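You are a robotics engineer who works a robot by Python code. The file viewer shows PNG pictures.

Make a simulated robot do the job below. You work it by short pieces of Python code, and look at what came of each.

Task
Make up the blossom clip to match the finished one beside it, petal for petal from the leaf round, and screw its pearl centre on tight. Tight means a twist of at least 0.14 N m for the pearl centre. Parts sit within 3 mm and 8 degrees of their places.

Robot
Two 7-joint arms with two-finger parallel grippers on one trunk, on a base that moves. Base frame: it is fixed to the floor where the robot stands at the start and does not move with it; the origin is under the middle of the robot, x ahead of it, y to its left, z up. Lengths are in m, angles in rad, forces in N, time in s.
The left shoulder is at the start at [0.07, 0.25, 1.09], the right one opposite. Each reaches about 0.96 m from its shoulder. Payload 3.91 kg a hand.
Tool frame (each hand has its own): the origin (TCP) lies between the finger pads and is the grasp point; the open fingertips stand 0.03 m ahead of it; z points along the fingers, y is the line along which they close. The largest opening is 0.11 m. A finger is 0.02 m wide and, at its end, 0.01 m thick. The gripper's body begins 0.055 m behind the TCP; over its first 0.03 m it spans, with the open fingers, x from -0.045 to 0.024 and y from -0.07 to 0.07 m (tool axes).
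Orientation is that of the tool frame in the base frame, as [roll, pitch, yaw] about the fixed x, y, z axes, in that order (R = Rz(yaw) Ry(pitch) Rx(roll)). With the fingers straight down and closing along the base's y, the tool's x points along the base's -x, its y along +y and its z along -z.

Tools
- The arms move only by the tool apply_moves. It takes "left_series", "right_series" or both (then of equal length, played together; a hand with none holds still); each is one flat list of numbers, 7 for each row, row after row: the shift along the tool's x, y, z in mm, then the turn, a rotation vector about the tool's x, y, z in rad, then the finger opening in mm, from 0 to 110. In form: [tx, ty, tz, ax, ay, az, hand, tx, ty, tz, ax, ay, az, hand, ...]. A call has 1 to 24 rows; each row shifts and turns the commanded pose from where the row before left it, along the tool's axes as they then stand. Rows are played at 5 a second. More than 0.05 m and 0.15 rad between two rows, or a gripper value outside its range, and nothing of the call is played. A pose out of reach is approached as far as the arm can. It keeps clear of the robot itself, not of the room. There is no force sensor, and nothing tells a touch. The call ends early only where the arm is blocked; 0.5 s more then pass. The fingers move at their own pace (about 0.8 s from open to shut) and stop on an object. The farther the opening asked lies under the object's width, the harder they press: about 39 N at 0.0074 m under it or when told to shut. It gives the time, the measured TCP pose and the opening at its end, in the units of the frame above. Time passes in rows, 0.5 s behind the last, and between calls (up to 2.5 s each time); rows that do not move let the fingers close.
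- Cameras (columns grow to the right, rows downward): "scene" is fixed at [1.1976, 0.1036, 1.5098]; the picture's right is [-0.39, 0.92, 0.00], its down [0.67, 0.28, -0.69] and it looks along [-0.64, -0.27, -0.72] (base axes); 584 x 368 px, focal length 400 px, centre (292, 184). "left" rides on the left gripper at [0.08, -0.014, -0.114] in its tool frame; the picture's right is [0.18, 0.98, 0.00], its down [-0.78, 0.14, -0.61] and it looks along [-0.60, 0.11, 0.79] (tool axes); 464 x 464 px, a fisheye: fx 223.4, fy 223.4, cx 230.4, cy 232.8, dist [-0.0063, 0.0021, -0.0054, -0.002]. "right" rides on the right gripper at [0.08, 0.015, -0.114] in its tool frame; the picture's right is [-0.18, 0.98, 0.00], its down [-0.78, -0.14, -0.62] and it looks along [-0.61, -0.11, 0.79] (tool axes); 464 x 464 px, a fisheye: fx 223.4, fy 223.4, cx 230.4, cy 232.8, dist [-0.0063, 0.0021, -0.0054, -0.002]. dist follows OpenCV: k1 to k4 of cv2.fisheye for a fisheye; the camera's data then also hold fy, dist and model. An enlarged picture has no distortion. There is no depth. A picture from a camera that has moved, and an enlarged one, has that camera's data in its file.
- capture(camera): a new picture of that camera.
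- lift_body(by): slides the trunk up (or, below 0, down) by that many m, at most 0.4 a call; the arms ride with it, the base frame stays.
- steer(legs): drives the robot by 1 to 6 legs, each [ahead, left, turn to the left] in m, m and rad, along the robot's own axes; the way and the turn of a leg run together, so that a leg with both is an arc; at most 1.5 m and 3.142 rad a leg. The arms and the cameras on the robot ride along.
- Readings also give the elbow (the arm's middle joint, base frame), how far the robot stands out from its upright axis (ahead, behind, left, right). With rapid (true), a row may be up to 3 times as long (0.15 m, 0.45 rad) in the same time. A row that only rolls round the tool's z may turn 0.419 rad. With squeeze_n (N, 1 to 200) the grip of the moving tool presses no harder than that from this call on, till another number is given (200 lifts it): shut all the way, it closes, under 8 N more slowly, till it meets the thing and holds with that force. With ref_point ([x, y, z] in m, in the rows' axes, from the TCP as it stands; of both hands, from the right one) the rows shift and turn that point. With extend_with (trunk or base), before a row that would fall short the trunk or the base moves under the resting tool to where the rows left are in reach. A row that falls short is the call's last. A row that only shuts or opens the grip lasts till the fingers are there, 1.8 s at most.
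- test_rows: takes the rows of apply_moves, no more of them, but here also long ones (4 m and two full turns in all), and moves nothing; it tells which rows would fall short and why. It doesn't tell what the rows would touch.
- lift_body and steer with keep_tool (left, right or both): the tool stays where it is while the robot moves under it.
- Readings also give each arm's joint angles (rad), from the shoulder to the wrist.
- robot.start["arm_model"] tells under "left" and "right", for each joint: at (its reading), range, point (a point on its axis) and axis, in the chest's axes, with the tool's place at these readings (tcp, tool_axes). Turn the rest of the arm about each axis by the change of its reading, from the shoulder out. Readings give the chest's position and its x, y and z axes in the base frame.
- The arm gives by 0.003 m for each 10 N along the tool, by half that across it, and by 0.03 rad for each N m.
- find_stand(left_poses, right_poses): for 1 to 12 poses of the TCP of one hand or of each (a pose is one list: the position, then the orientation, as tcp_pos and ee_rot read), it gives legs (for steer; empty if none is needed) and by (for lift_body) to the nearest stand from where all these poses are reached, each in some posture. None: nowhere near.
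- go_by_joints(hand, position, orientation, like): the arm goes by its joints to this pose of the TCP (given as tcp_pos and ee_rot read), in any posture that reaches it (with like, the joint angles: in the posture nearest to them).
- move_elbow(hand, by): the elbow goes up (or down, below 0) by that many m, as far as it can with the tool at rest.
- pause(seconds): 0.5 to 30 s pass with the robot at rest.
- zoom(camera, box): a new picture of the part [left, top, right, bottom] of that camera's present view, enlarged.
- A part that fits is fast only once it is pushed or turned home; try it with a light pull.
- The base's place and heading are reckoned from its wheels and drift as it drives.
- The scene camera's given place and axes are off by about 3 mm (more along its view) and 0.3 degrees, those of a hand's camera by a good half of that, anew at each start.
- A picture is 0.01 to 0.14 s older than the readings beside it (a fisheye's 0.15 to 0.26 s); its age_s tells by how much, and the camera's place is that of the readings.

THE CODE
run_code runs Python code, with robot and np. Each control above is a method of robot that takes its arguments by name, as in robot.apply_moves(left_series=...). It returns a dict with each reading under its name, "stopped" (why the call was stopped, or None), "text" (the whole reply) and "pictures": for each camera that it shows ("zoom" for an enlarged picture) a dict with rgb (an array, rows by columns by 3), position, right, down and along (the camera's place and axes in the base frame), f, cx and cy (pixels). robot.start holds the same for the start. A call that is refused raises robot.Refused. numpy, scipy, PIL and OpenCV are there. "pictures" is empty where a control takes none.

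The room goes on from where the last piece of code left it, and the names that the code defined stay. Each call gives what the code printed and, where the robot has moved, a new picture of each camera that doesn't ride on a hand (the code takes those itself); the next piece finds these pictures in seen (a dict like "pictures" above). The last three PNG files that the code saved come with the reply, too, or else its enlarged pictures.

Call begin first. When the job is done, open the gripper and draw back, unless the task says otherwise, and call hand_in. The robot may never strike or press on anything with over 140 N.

Request:
begin()

```text
The code runs in /workdir/runs/start0.
t: 0.0
left_tcp_pos: [0.6587, 0.096, 0.9939]
left_ee_rot: [3.14, -0.001, 3.14]
left_width: 0.1102
left_joint angles: [1.393, 0.335, -1.026, 1.419, 1.304, -2.014, 0.977]
left_elbow: [0.4497, 0.3639, 1.0331]
right_tcp_pos: [0.4259, -0.2643, 1.0076]
right_ee_rot: [3.14, -0.001, -3.141]
right_width: 0.1098
right_joint angles: [1.3, 0.986, -0.895, 2.253, -1.4, 2.011, -1.887]
right_elbow: [0.2988, -0.5763, 1.0394]
trunk travel left (down, up): [-0.525, 0.415]
robot x, y, heading: [0.0001, -0.0024, -0.001]
stands out: [0.714, 0.29, 0.45, 0.657]
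chest position: [0.004, -0.0005, 1.09]
chest axes: [[1.0, 0.0, -0.004], [0.0, 1.0, 0.0009], [0.004, -0.0009, 1.0]]
at 0 s; pictures: scene
```

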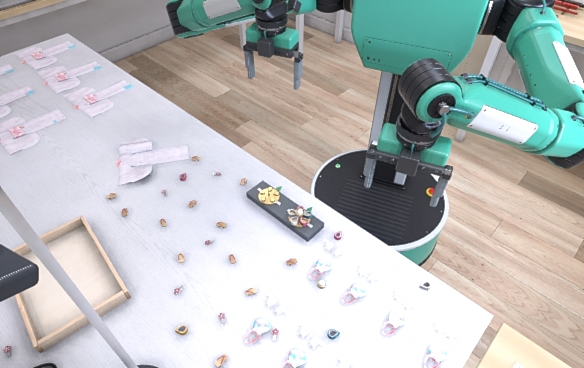

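```python
from PIL import Image
import json
print(robot.start.keys())
print(robot.start["arm_model"])
def sv(p,name,scale=1):
    im=Image.fromarray(p['rgb'] if isinstance(p,dict) else p)
    if scale!=1: im=im.resize((int(im.width*scale),int(im.height*scale)),Image.LANCZOS)
    im.save(name)
r=robot.zoom(camera="scene",box=[235,165,345,255])
print(r['text'])
p=r['pictures']['zoom']; print({k:v for k,v in p.items() if k!='rgb'},p['rgb'].shape)
sv(p,'a.png')
r=robot.capture(camera="left"); sv(r['pictures']['left'],'b.png',2)
print({k:v for k,v in r['pictures']['left'].items() if k!='rgb'})
r=robot.capture(camera="right"); sv(r['pictures']['right'],'c.png',2)
```

```text
dict_keys(['stopped', 'text', 't', 'left_tcp_pos', 'left_ee_rot', 'left_width', 'left_joint angles', 'left_elbow', 'right_tcp_pos', 'right_ee_rot', 'right_width', 'right_joint angles', 'right_elbow', 'trunk travel left (down, up)', 'robot x, y, heading', 'stands out', 'chest position', 'chest axes', 'pictures', 'arm_model'])
{'left': {'at': [1.3926, 0.33458, -1.02573, 1.4193, 1.30411, -2.01376, 0.97721], 'range': [[-1.15192, 2.96706], [-0.40143, 2.56563], [-2.56563, 2.56563], [0.03491, 2.51327], [-2.86234, 2.86234], [-2.00713, 2.00713], [-3.00197, 3.00197]], 'point': [[0.0656, 0.1753, 0.0004], [0.0656, 0.2509, 0.0004], [0.1772, 0.2903, -0.0193], [0.445, 0.3661, -0.056], [0.5218, 0.2864, -0.0094], [0.6482, 0.098, 0.0995], [0.6487, 0.098, 0.0445]], 'axis': [[0.0, -1.0, 0.0009], [0.1733, 0.0008, 0.9849], [-0.9303, -0.3282, 0.164], [0.0195, -0.4904, -0.8713], [-0.5025, 0.7486, -0.4326], [-0.8286, -0.5597, -0.006], [-0.0075, 0.0004, 1.0]], 'slides': [False, False, False, False, False, False, False], 'tcp': [0.6497, 0.098, -0.0905], 'tool_axes': [[-1.0, -0.0004, -0.0075], [-0.0004, 1.0, -0.0004], [0.0075, -0.0004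, -1.0]]}, 'right': {'at': [1.30114, 0.98541, -0.89535, 2.25322, -1.39993, 2.00992, -1.88635], 'range': [[-1.15192, 2.96706], [-0.40143, 2.56563], [-2.56563, 2.56563], [0.03491, 2.51327], [-2.86234, 2.86234], [-2.00713, 2.00713], [-3.00197, 3.00197]], 'point': [[0.0656, -0.1735, 0.0007], [0.0656, -0.2491, 0.0008], [0.1296, -0.3491, -0.0165], [0.2947, -0.5739, -0.0483], [0.3459, -0.4795, 0.0054], [0.4159, -0.2629, 0.1127], [0.4163, -0.2629, 0.0577]], 'axis': [[0.0, -1.0, 0.0009], [-0.2625, -0.0008, -0.9649], [0.5332, -0.8336, -0.1443], [-0.2979, -0.3447, 0.8902], [0.2782, 0.8607, 0.4264], [-0.9505, 0.3106, -0.0068], [0.0069, -0.0007, -1.0]], 'slides': [False, False, False, False, False, False, False], 'tcp': [0.4172, -0.263, -0.0773], 'tool_axes': [[-1.0, 0.0002, -0.0069], [0.0003, 1.0, -0.0007], [0.0069, -0.0007, -1.0]]}}
4.09 times; it has an f, cx and cy of its own
{'position': array([1.1976, 0.1036, 1.5098]), 'right': array([-0.3875,  0.9219,  0.    ]), 'down': array([ 0.6671,  0.2804, -0.6902]), 'along': array([-0.6362, -0.2675, -0.7236]), 'f': 1634.2, 'cx': 300.2, 'cy': 77.7, 'age_s': 0.047} (368, 584, 3)
{'position': array([0.5784, 0.083 , 1.1094]), 'right': array([-0.1789,  0.9838,  0.0013]), 'down': array([0.7758, 0.1403, 0.6152]), 'along': array([ 0.6051,  0.1111, -0.7883]), 'f': 223.4, 'cx': 230.4, 'cy': 232.8, 'fy': 223.4, 'dist': array([-0.0063,  0.0021, -0.0054, -0.002 ]), 'model': 'fisheye', 'age_s': 0.191}
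at 0 s; pictures: a.png, b.png, c.png
```

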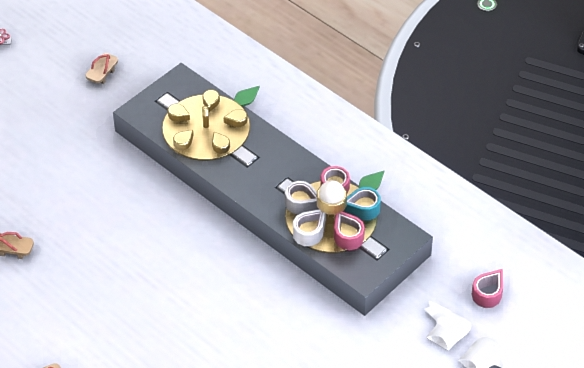

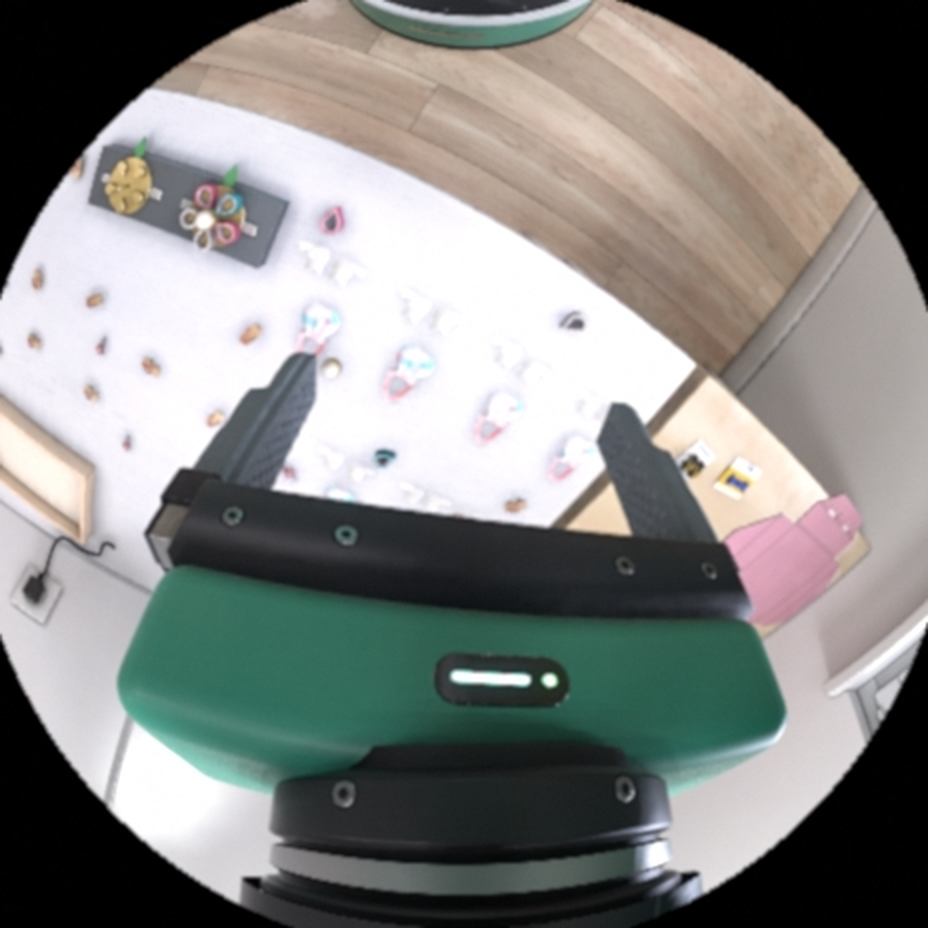

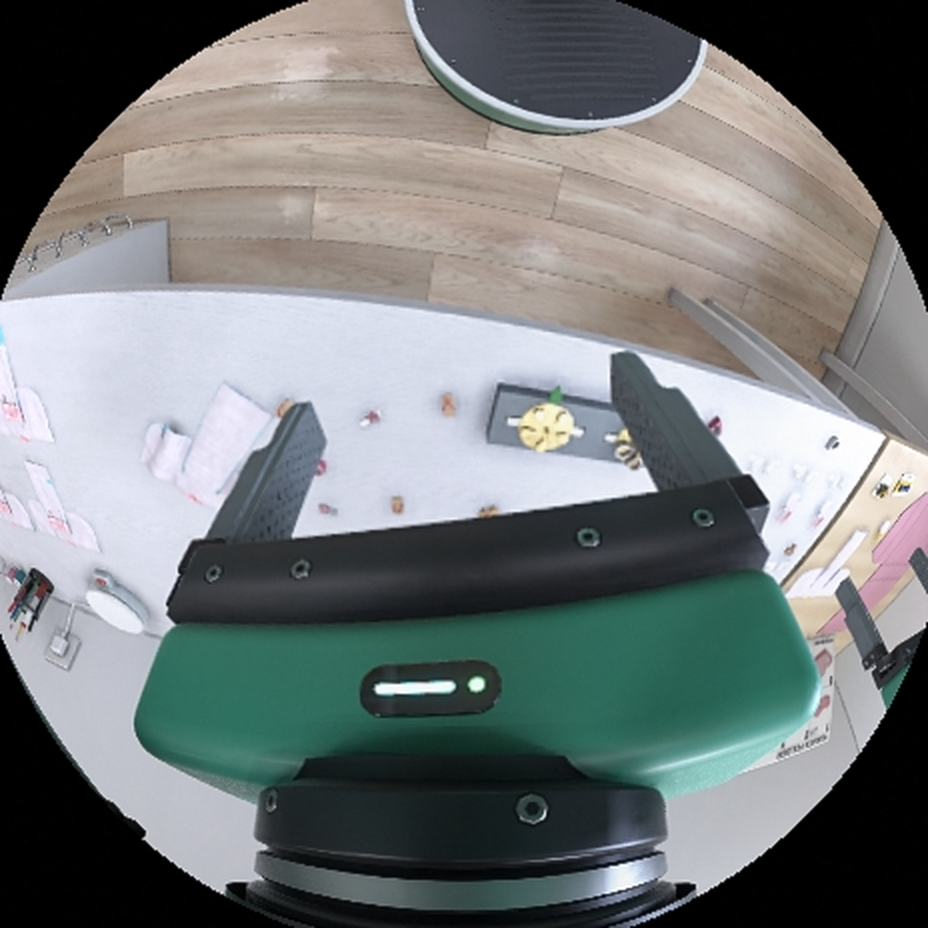

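```python
Z={}
def zoom(cam,box,name=None,scale=1):
    p=robot.zoom(camera=cam,box=[float(b) for b in box])['pictures']['zoom']
    if name: sv(p,name,scale); Z[name]=p
    return p
zoom("scene",[245,175,342,236],'a.png',2)
zoom("scene",[280,215,500,368],'b.png',2)
zoom("scene",[150,240,370,368],'c.png',2)
```

```text
at 0 s; pictures: a.png, b.png, c.png
```

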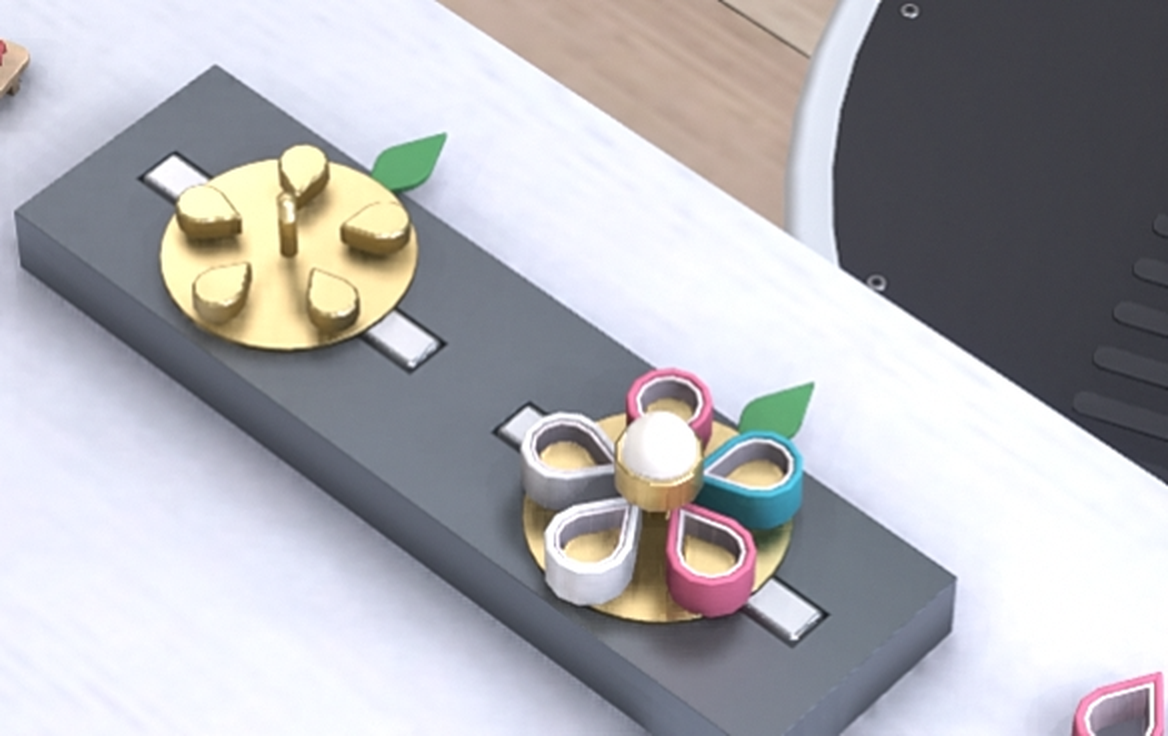

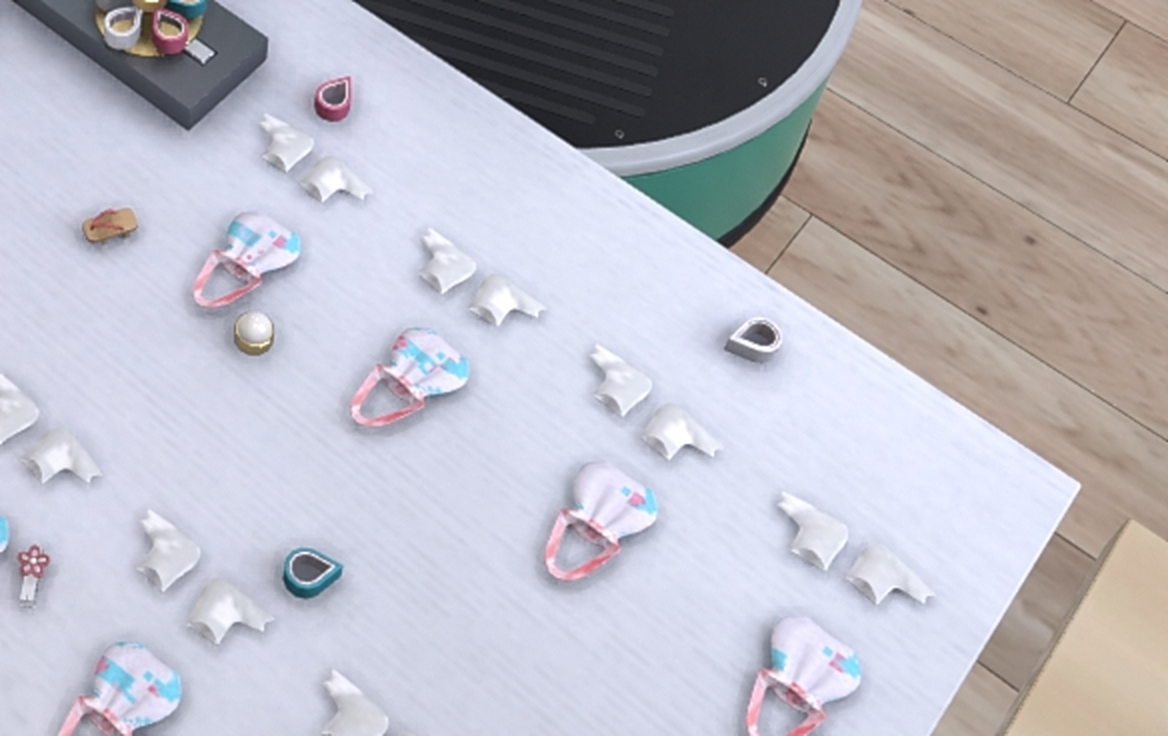

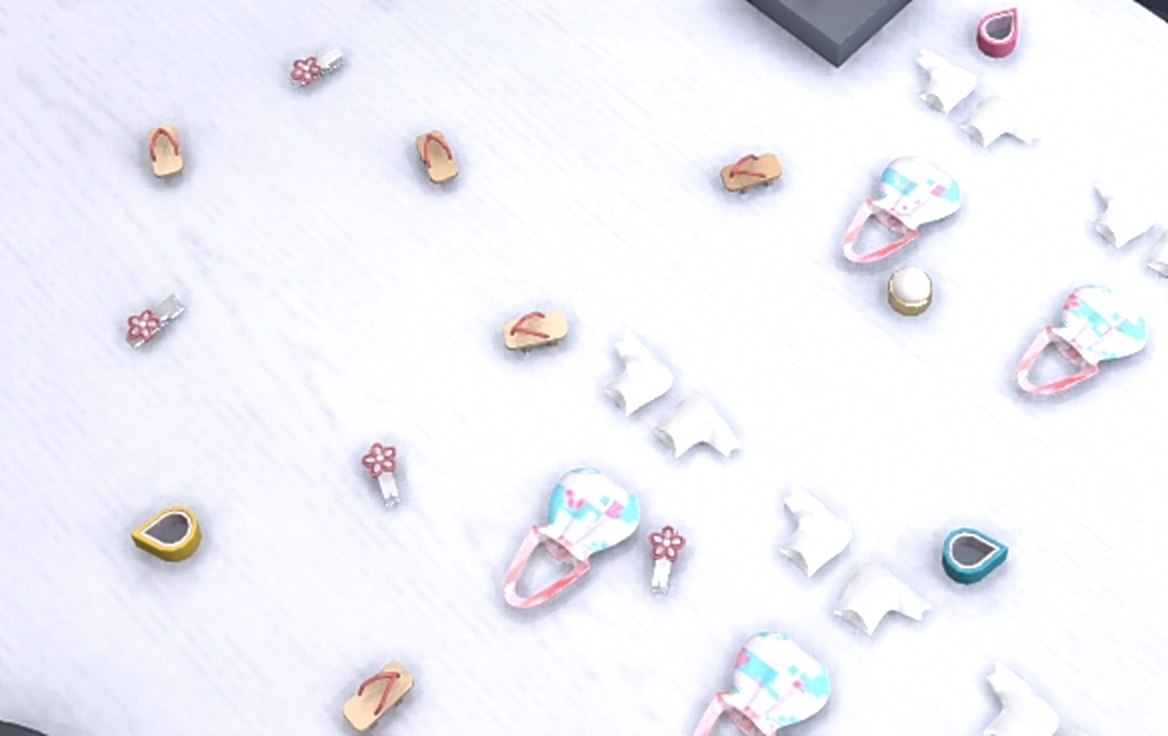

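```python
zoom("scene",[90,130,270,250],'a.png',2)
zoom("scene",[0,200,240,368],'b.png',2)
zoom("scene",[0,20,200,170],'c.png',2)
```

```text
at 0 s; pictures: a.png, b.png, c.png
```

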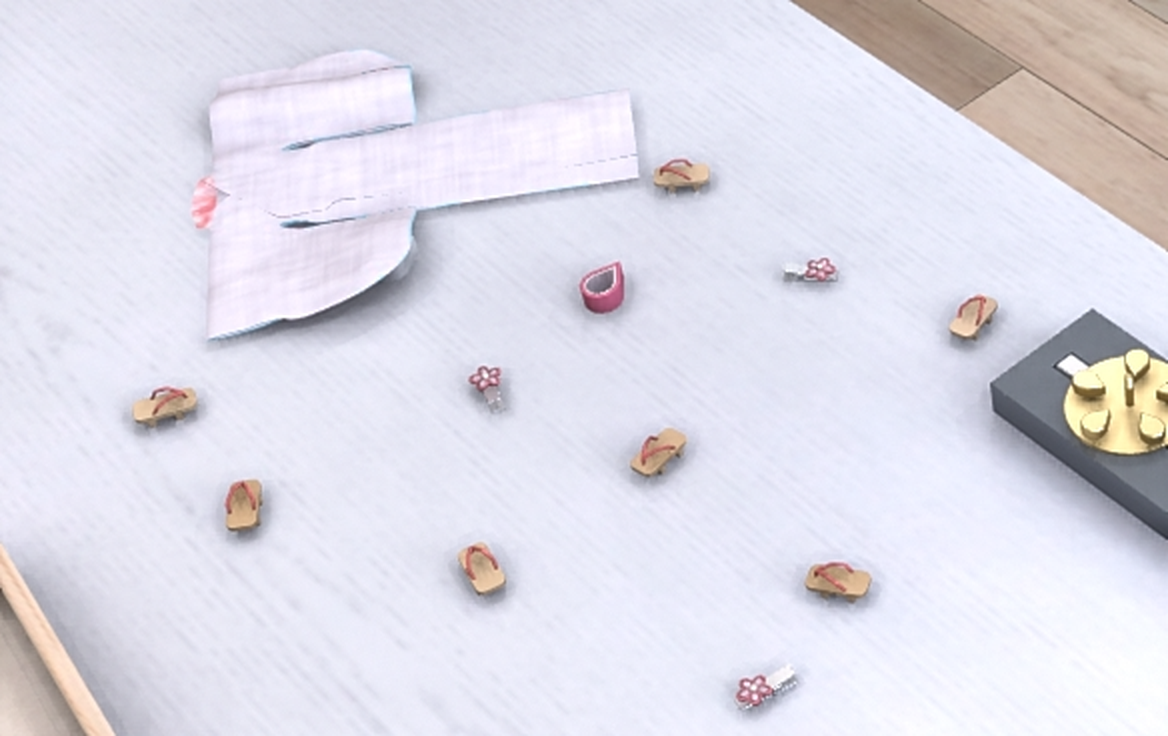

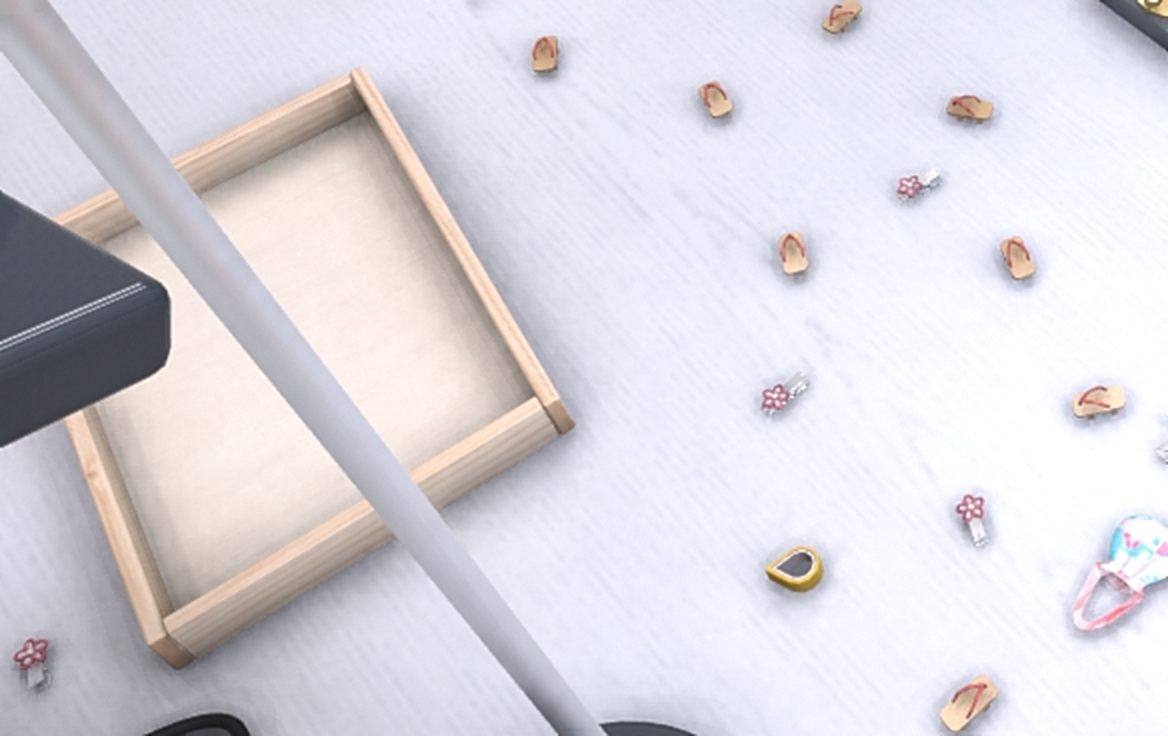

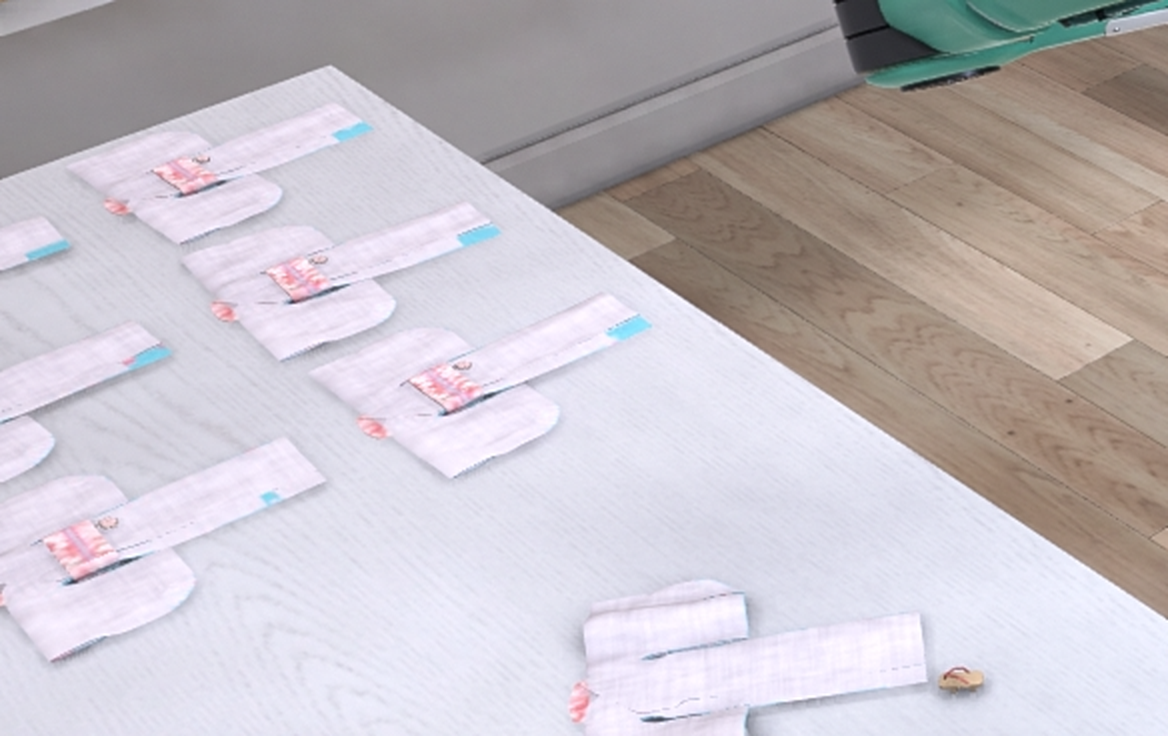

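```python
zoom("left",[35,55,155,145],'a.png',2)
zoom("left",[130,90,340,280],'b.png',2)
zoom("right",[230,170,340,260],'c.png',2)
for k in 'abc': print({kk:v for kk,v in Z[k+'.png'].items() if kk!='rgb'},Z[k+'.png']['rgb'].shape)
```

```text
{'position': array([0.5784, 0.083 , 1.1094]), 'right': array([-0.1789,  0.9838,  0.0013]), 'down': array([0.7758, 0.1403, 0.6152]), 'along': array([ 0.6051,  0.1111, -0.7883]), 'f': 261.8, 'cx': 561.1, 'cy': 561.1, 'age_s': 0.191} (464, 464, 3)
{'position': array([0.5784, 0.083 , 1.1094]), 'right': array([-0.1789,  0.9838,  0.0013]), 'down': array([0.7758, 0.1403, 0.6152]), 'along': array([ 0.6051,  0.1111, -0.7883]), 'f': 382.3, 'cx': 219.5, 'cy': 346.2, 'age_s': 0.191} (464, 464, 3)
{'position': array([ 0.3446, -0.2506,  1.1208]), 'right': array([1.799e-01, 9.836e-01, 7.000e-04]), 'down': array([ 0.7762, -0.1425,  0.6141]), 'along': array([ 0.6042, -0.11  , -0.7892]), 'f': 837.9, 'cx': 1.3, 'cy': 308.3, 'age_s': 0.218} (464, 464, 3)
at 0 s; pictures: a.png, b.png, c.png
```

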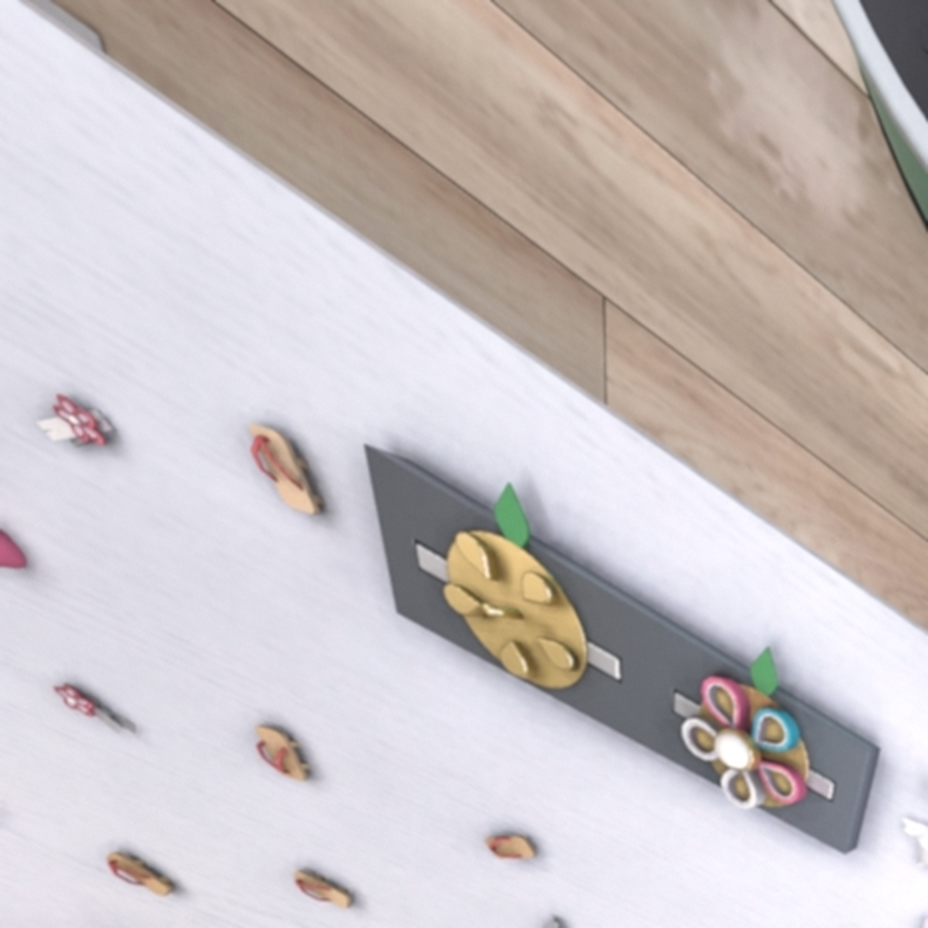

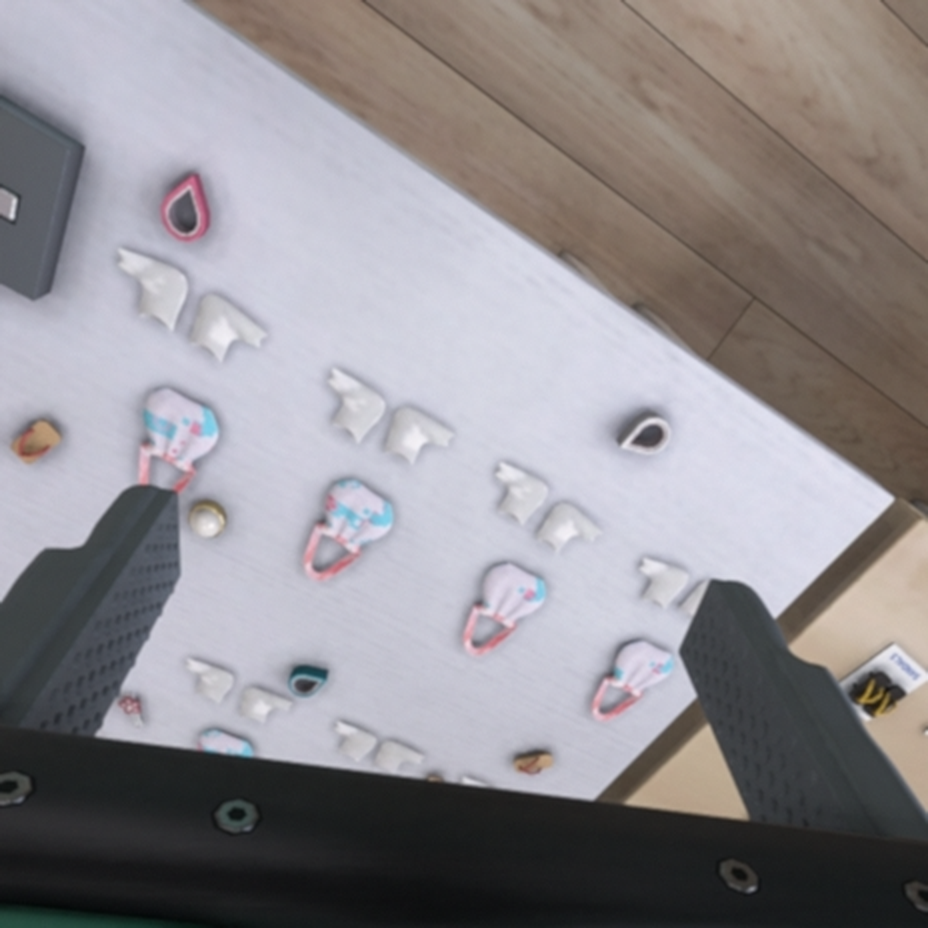

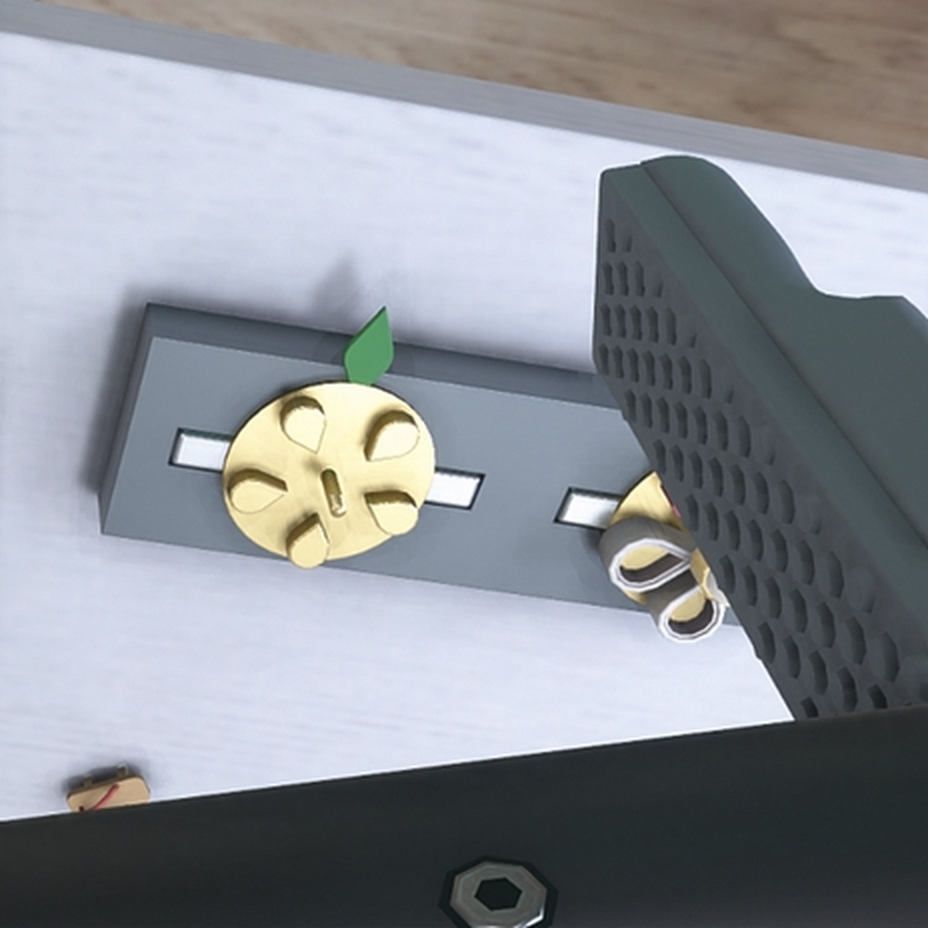

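```python
import cv2
from scipy.spatial.transform import Rotation as Rot
def ray(p,u,v):
    if p.get('model')=='fisheye':
        K=np.array([[p['f'],0,p['cx']],[0,p['fy'],p['cy']],[0,0,1]])
        x,y=(u-p['cx'])/p['f'],(v-p['cy'])/p['fy']
        td=np.hypot(x,y); k=p['dist']; t=td
        for i in range(20): t=td/(1+k[0]*t**2+k[1]*t**4+k[2]*t**6+k[3]*t**8)
        s=np.sin(t)/max(td,1e-9)
        d=p['right']*x*s+p['down']*y*s+p['along']*np.cos(t)
    else:
        d=p['right']*(u-p['cx'])/p['f']+p['down']*(v-p['cy'])/p['f']+p['along']
    return np.array(p['position']),d/np.linalg.norm(d)
def proj(p,X):
    X=np.atleast_2d(X)-p['position']
    x,y,z=X@p['right'],X@p['down'],X@p['along']
    if p.get('model')=='fisheye':
        r=np.hypot(x,y); t=np.arctan2(r,z); k=p['dist']
        td=t*(1+k[0]*t**2+k[1]*t**4+k[2]*t**6+k[3]*t**8)
        return np.c_[p['cx']+p['f']*td*x/r,p['cy']+p['fy']*td*y/r]
    return np.c_[p['cx']+p['f']*x/z,p['cy']+p['f']*y/z]
def onz(p,u,v,z):
    o,d=ray(p,u,v); return o+d*(z-o[2])/d[2]
def tri(rays):
    A=np.zeros((3,3));b=np.zeros(3)
    for o,d in rays:
        M=np.eye(3)-np.outer(d,d);A+=M;b+=M@o
    X=np.linalg.solve(A,b)
    return X,[round(float(np.linalg.norm(np.cross(X-o,d)))*1000,2) for o,d in rays]
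np.set_printoptions(precision=4,suppress=True,linewidth=160)
La,Lb,Rc=Z['a.png'],Z['b.png'],Z['c.png']
S1=zoom("scene",[245,175,342,236])
S0=robot.start['pictures']['scene']
print('leaf tip',tri([ray(La,510/2,483/2),ray(Rc,385/2,306/2),ray(S1,447/2,133/2)]))
print('leaf tip2',tri([ray(La,769/2,647/2),ray(S1,814/2,382/2)]))
print('corner',tri([ray(La,365/2,445/2),ray(Rc,154/2,337/2),ray(S1,217/2,66/2)]))
print('corner2',tri([ray(La,397/2,611/2),ray(Rc,104/2,533/2),ray(S1,17/2,213/2)]))
print('post top',tri([ray(La,487/2,608/2),ray(Rc,338/2,508/2),ray(S1,288/2,198/2)]))
print('post base',tri([ray(Rc,329/2,473/2),ray(S1,289/2,252/2)]))
print('pearl',tri([ray(La,733/2,750/2),ray(S1,659/2,444/2)]))
S2=zoom("scene",[280,215,500,368])
print('table corner',tri([ray(Lb,895/2,497/2),ray(S2,1080/2,486/2)]))
print('pink',tri([ray(Lb,186/2,211/2),ray(S2,335/2,96/2)]))
print('grey',tri([ray(Lb,650/2,436/2),ray(S2,760/2,334/2)]))
print('teal',tri([ray(Lb,306/2,686/2),ray(S2,309/2,569/2)]))
print('pearl',tri([ray(Lb,205/2,520/2),ray(S2,254/2,326/2)]))
```

```text
leaf tip (array([ 0.5485, -0.1953,  0.7544]), [0.83, 1.88, 1.89])
leaf tip2 (array([ 0.5839, -0.0982,  0.7522]), [0.92, 0.92])
corner (array([ 0.5478, -0.2512,  0.7527]), [1.38, 1.8, 1.63])
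corner2 (array([ 0.6038, -0.2717,  0.7526]), [1.44, 1.65, 1.52])
post top (array([ 0.5935, -0.2117,  0.7717]), [0.82, 1.65, 1.49])
post base (array([ 0.5944, -0.2115,  0.7548]), [1.78, 1.78])
pearl (array([ 0.6291, -0.1147,  0.7746]), [1.05, 1.05])
table corner (array([0.6981, 0.342 , 0.7346]), [3.13, 3.13])
pink (array([ 0.6334, -0.0134,  0.7408]), [1.5, 1.5])
grey (array([0.6867, 0.2028, 0.7463]), [2.71, 2.71])
teal (array([0.8661, 0.0527, 0.7469]), [2.37, 2.37])
pearl (array([ 0.7697, -0.0063,  0.7436]), [1.83, 1.83])
at 0 s; pictures: 014_zoom.png, 015_zoom.png
```

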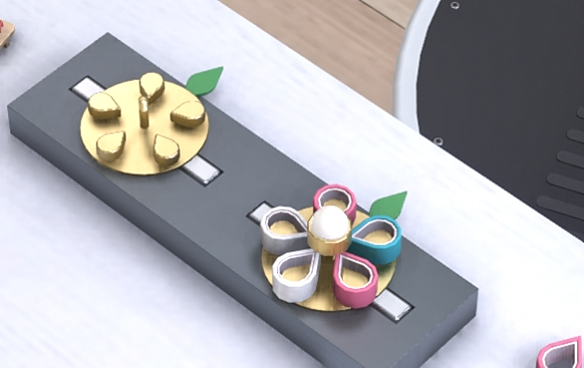

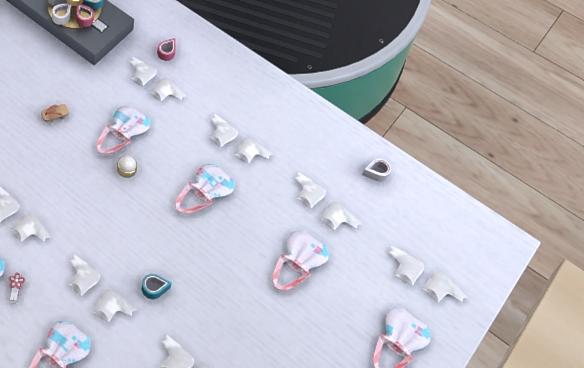

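```python
def ortho(p,x0,x1,y0,y1,z,res,grid=None):
    # image: up = +x, left = +y
    xs=np.arange(x1,x0,-res); ys=np.arange(y1,y0,-res)
    X,Y=np.meshgrid(xs,ys,indexing='ij')
    P=np.c_[X.ravel(),Y.ravel(),np.full(X.size,z)]
    uv=proj(p,P).reshape(X.shape+(2,)).astype(np.float32)
    im=cv2.remap(np.ascontiguousarray(p['rgb']),uv[...,0]-0.5,uv[...,1]-0.5,cv2.INTER_CUBIC)
    if grid:
        for gx in np.arange(np.ceil(x0/grid)*grid,x1,grid):
            r=int(round((x1-gx)/res)); 
            ov=im.copy(); cv2.line(ov,(0,r),(im.shape[1],r),(0,0,255),1); im=cv2.addWeighted(ov,0.35,im,0.65,0)
            cv2.putText(im,'%.3f'%gx,(2,r-2),0,0.4,(255,0,0),1)
        for gy in np.arange(np.ceil(y0/grid)*grid,y1,grid):
            c=int(round((y1-gy)/res)); 
            ov=im.copy(); cv2.line(ov,(c,0),(c,im.shape[0]),(0,0,255),1); im=cv2.addWeighted(ov,0.35,im,0.65,0)
            cv2.putText(im,'%.3f'%gy,(c+2,12),0,0.4,(255,0,0),1)
    return im
sv(ortho(S0,0.3,1.3,-0.9,0.45,0.735,0.0012,0.1),'a.png')
zoom("scene",[0,290,200,368],'b.png',2)
zoom("left",[0,150,160,330],'c.png',2)
```

```text
at 0 s; pictures: a.png, b.png, c.png
```

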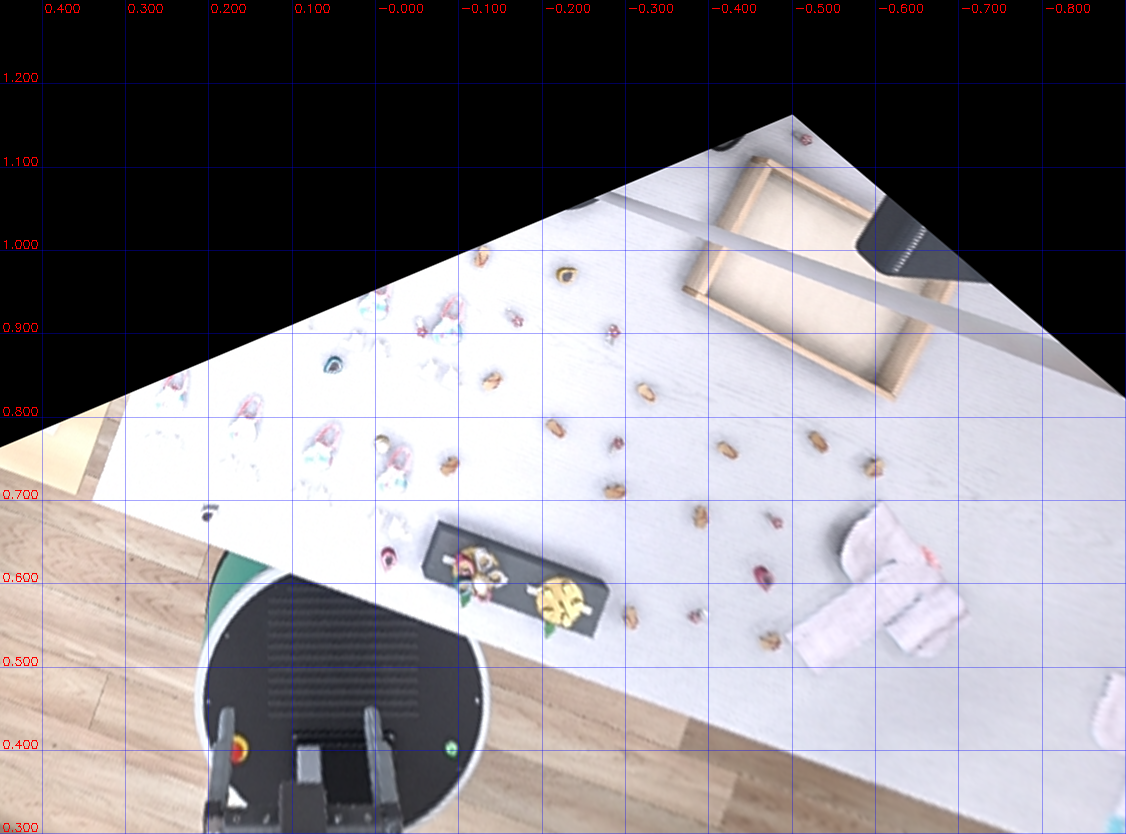

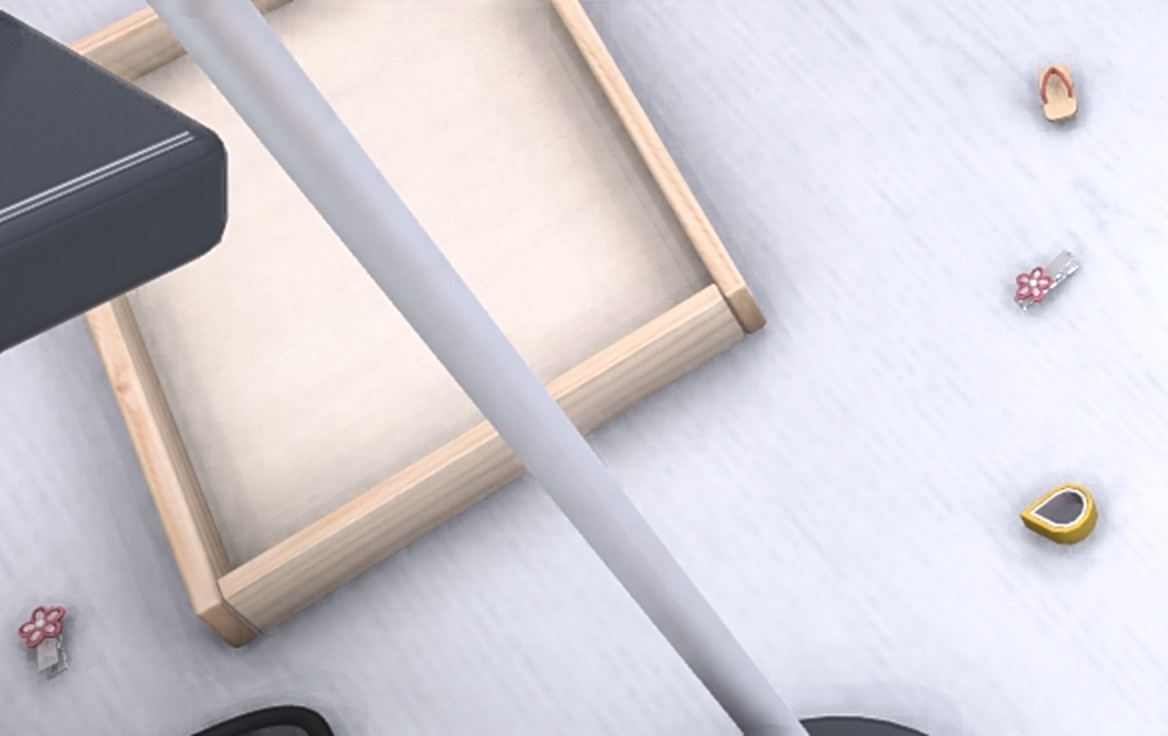

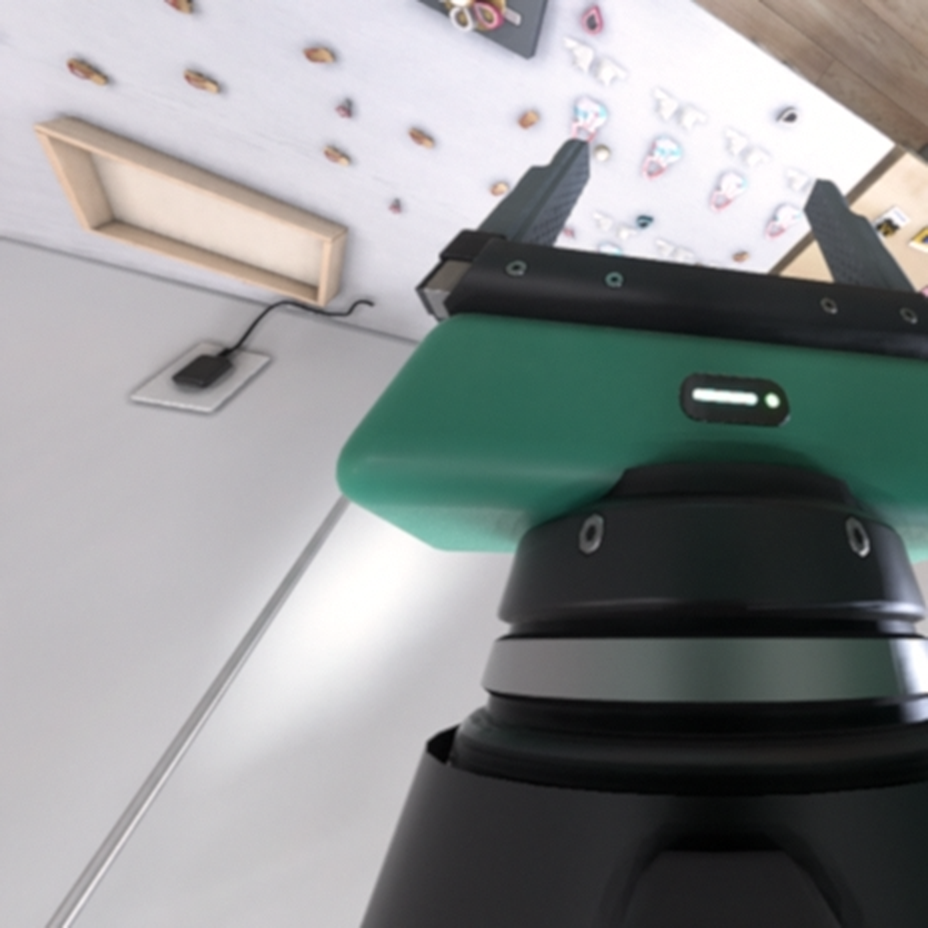

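```python
ST=dict(robot.start)
def upd(r):
    for k,v in r.items():
        if k not in('pictures','text'): ST[k]=v
    if r.get('stopped'): print('STOPPED:',r['stopped'])
    return r
def pose(h): return np.array(ST[h+'_tcp_pos'],float),Rot.from_euler('xyz',ST[h+'_ee_rot'])
W={'left':110.,'right':110.}
def Rdown(yaw_deg,tilt_deg=0,roll_deg=0):
    # yaw 0: tool x -> -x base, y -> +y. tilt>0: fingers swing toward tool -x (forward at yaw 0)
    R0=Rot.from_matrix(np.array([[-1,0,0],[0,1,0],[0,0,-1.]]).T)
    return Rot.from_euler('z',yaw_deg,degrees=True)*R0*Rot.from_euler('y',-tilt_deg,degrees=True)*Rot.from_euler('x',roll_deg,degrees=True)
def mkrows(p0,R0,p1,R1,w,step=0.04,astep=0.13,nmin=1):
    dr=(R0.inv()*R1).as_rotvec()
    n=int(max(nmin,np.ceil(np.linalg.norm(p1-p0)/step),np.ceil(np.linalg.norm(dr)/astep)))
    rows=[];R=R0
    for i in range(n):
        t=R.inv().apply((p1-p0)/n)*1000
        rows.append([*t,*(dr/n),w]); R=R*Rot.from_rotvec(dr/n)
    return rows
def play(h,rows,**kw):
    r=None
    for i in range(0,len(rows),24):
        r=upd(robot.apply_moves(**{h+'_series':[float(x) for row in rows[i:i+24] for x in row]},**kw))
        if r.get('stopped'): print(r['text']); break
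    return r
def show(h):
    p,R=pose(h); M=R.as_matrix()
    print(h,'t',ST['t'],'pos',p,'yaw %.2f'%np.degrees(np.arctan2(-M[0,1],M[1,1])),'z',M[:,2],'w',ST[h+'_width'],'q',np.round(ST[h+'_joint angles'],2))
def goto(h,p=None,R=None,w=None,step=0.04,astep=0.13,quiet=False,**kw):
    p0,R0=pose(h)
    if w is not None: W[h]=float(w)
    p=p0 if p is None else np.array(p,float); R=R0 if R is None else R
    r=play(h,mkrows(p0,R0,p,R,W[h],step,astep),**kw)
    if not quiet: show(h)
    return r
def test(h,p,R):
    p0,R0=pose(h)
    rows=mkrows(p0,R0,np.array(p,float),R,W[h],0.1,0.3)
    print(robot.test_rows(**{h+'_series':[float(x) for row in rows for x in row]})['text'])
def cap(cam,name=None,scale=2):
    p=robot.capture(camera=cam)['pictures'][cam]
    if name: sv(p,name,scale); Z[name]=p
    return p
print(Rdown(0,35).as_matrix())
test('left',[0.72,0.06,1.03],Rdown(0,40))
r=goto('left',[0.72,0.06,1.03],Rdown(0,40))
print(r['text']); print(r['pictures'].keys())
cap('left','a.png')
```

```text
[[-0.8192  0.      0.5736]
 [ 0.      1.      0.    ]
 [-0.5736  0.     -0.8192]]
every row is in reach
left t 2.3 pos [0.7183 0.0617 1.0309] yaw 0.27 z [ 0.6427  0.0003 -0.7661] w 0.1102 q [ 1.5   0.39 -1.24  1.62  0.87 -1.58  1.1 ]
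t: 2.3
left_tcp_pos: [0.7183, 0.0617, 1.0309]
left_ee_rot: [-3.137, 0.698, -3.134]
left_width: 0.1102
left_joint angles: [1.496, 0.393, -1.237, 1.616, 0.866, -1.581, 1.101]
left_elbow: [0.4466, 0.3832, 1.0683]
right_tcp_pos: [0.4256, -0.2646, 1.0076]
right_ee_rot: [3.14, -0.001, -3.141]
right_width: 0.1098
right_joint angles: [1.295, 0.986, -0.892, 2.253, -1.401, 2.011, -1.888]
right_elbow: [0.2984, -0.5738, 1.0382]
left joints allow a turn about the tool's z of: [4.363, -2.793]
trunk travel left (down, up): [-0.525, 0.415]
robot x, y, heading: [0.0001, -0.0024, -0.001]
stands out: [0.746, 0.29, 0.463, 0.657]
chest position: [0.0038, -0.0011, 1.0911]
chest axes: [[1.0, 0.0, -0.004], [0.0, 1.0, 0.0008], [0.004, -0.0008, 1.0]]
dict_keys([])
at 2 s; pictures: scene, a.png
```

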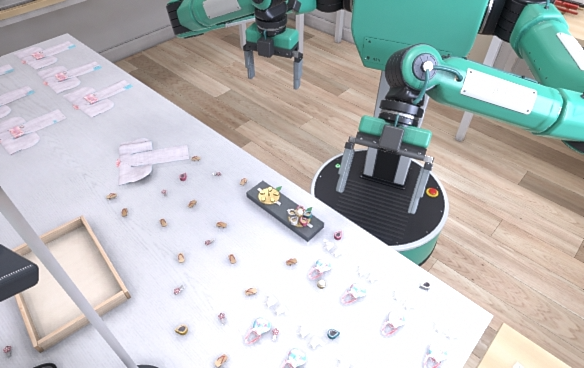

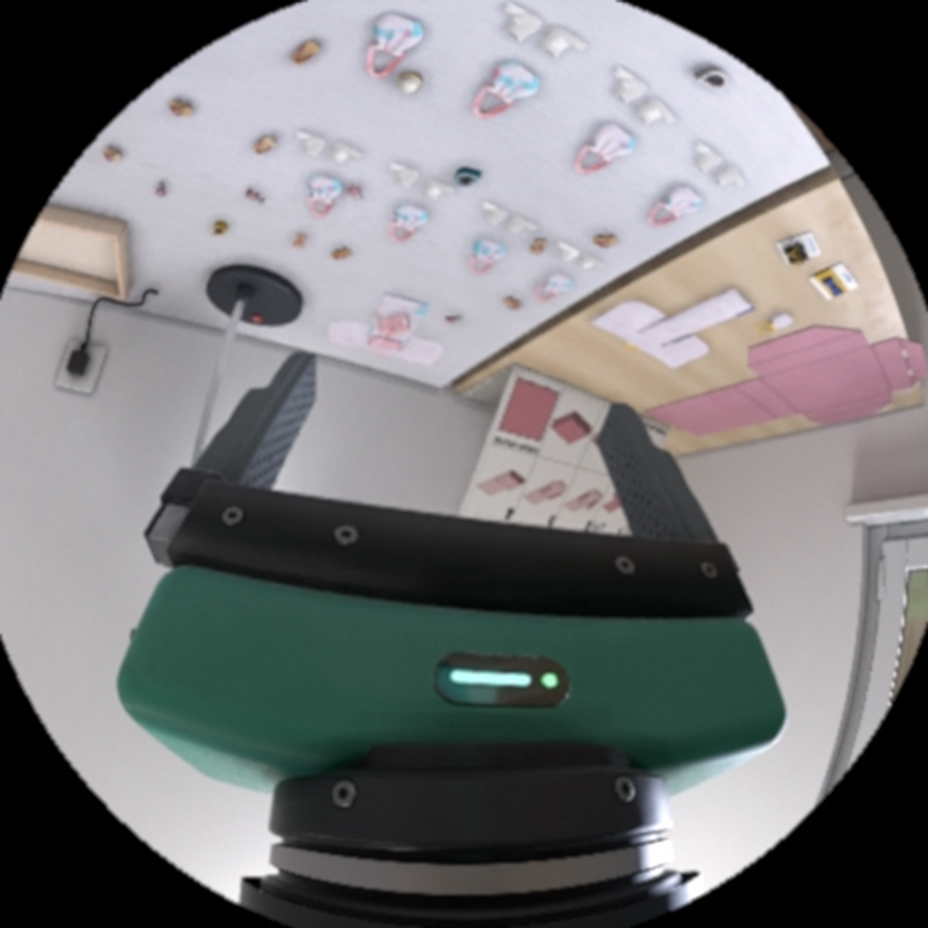

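```python
zoom("left",[180,60,330,210],'a.png',2)
zoom("left",[60,50,210,200],'b.png',2)
zoom("left",[300,30,450,210],'c.png',2)
```

```text
at 2 s; pictures: a.png, b.png, c.png
```

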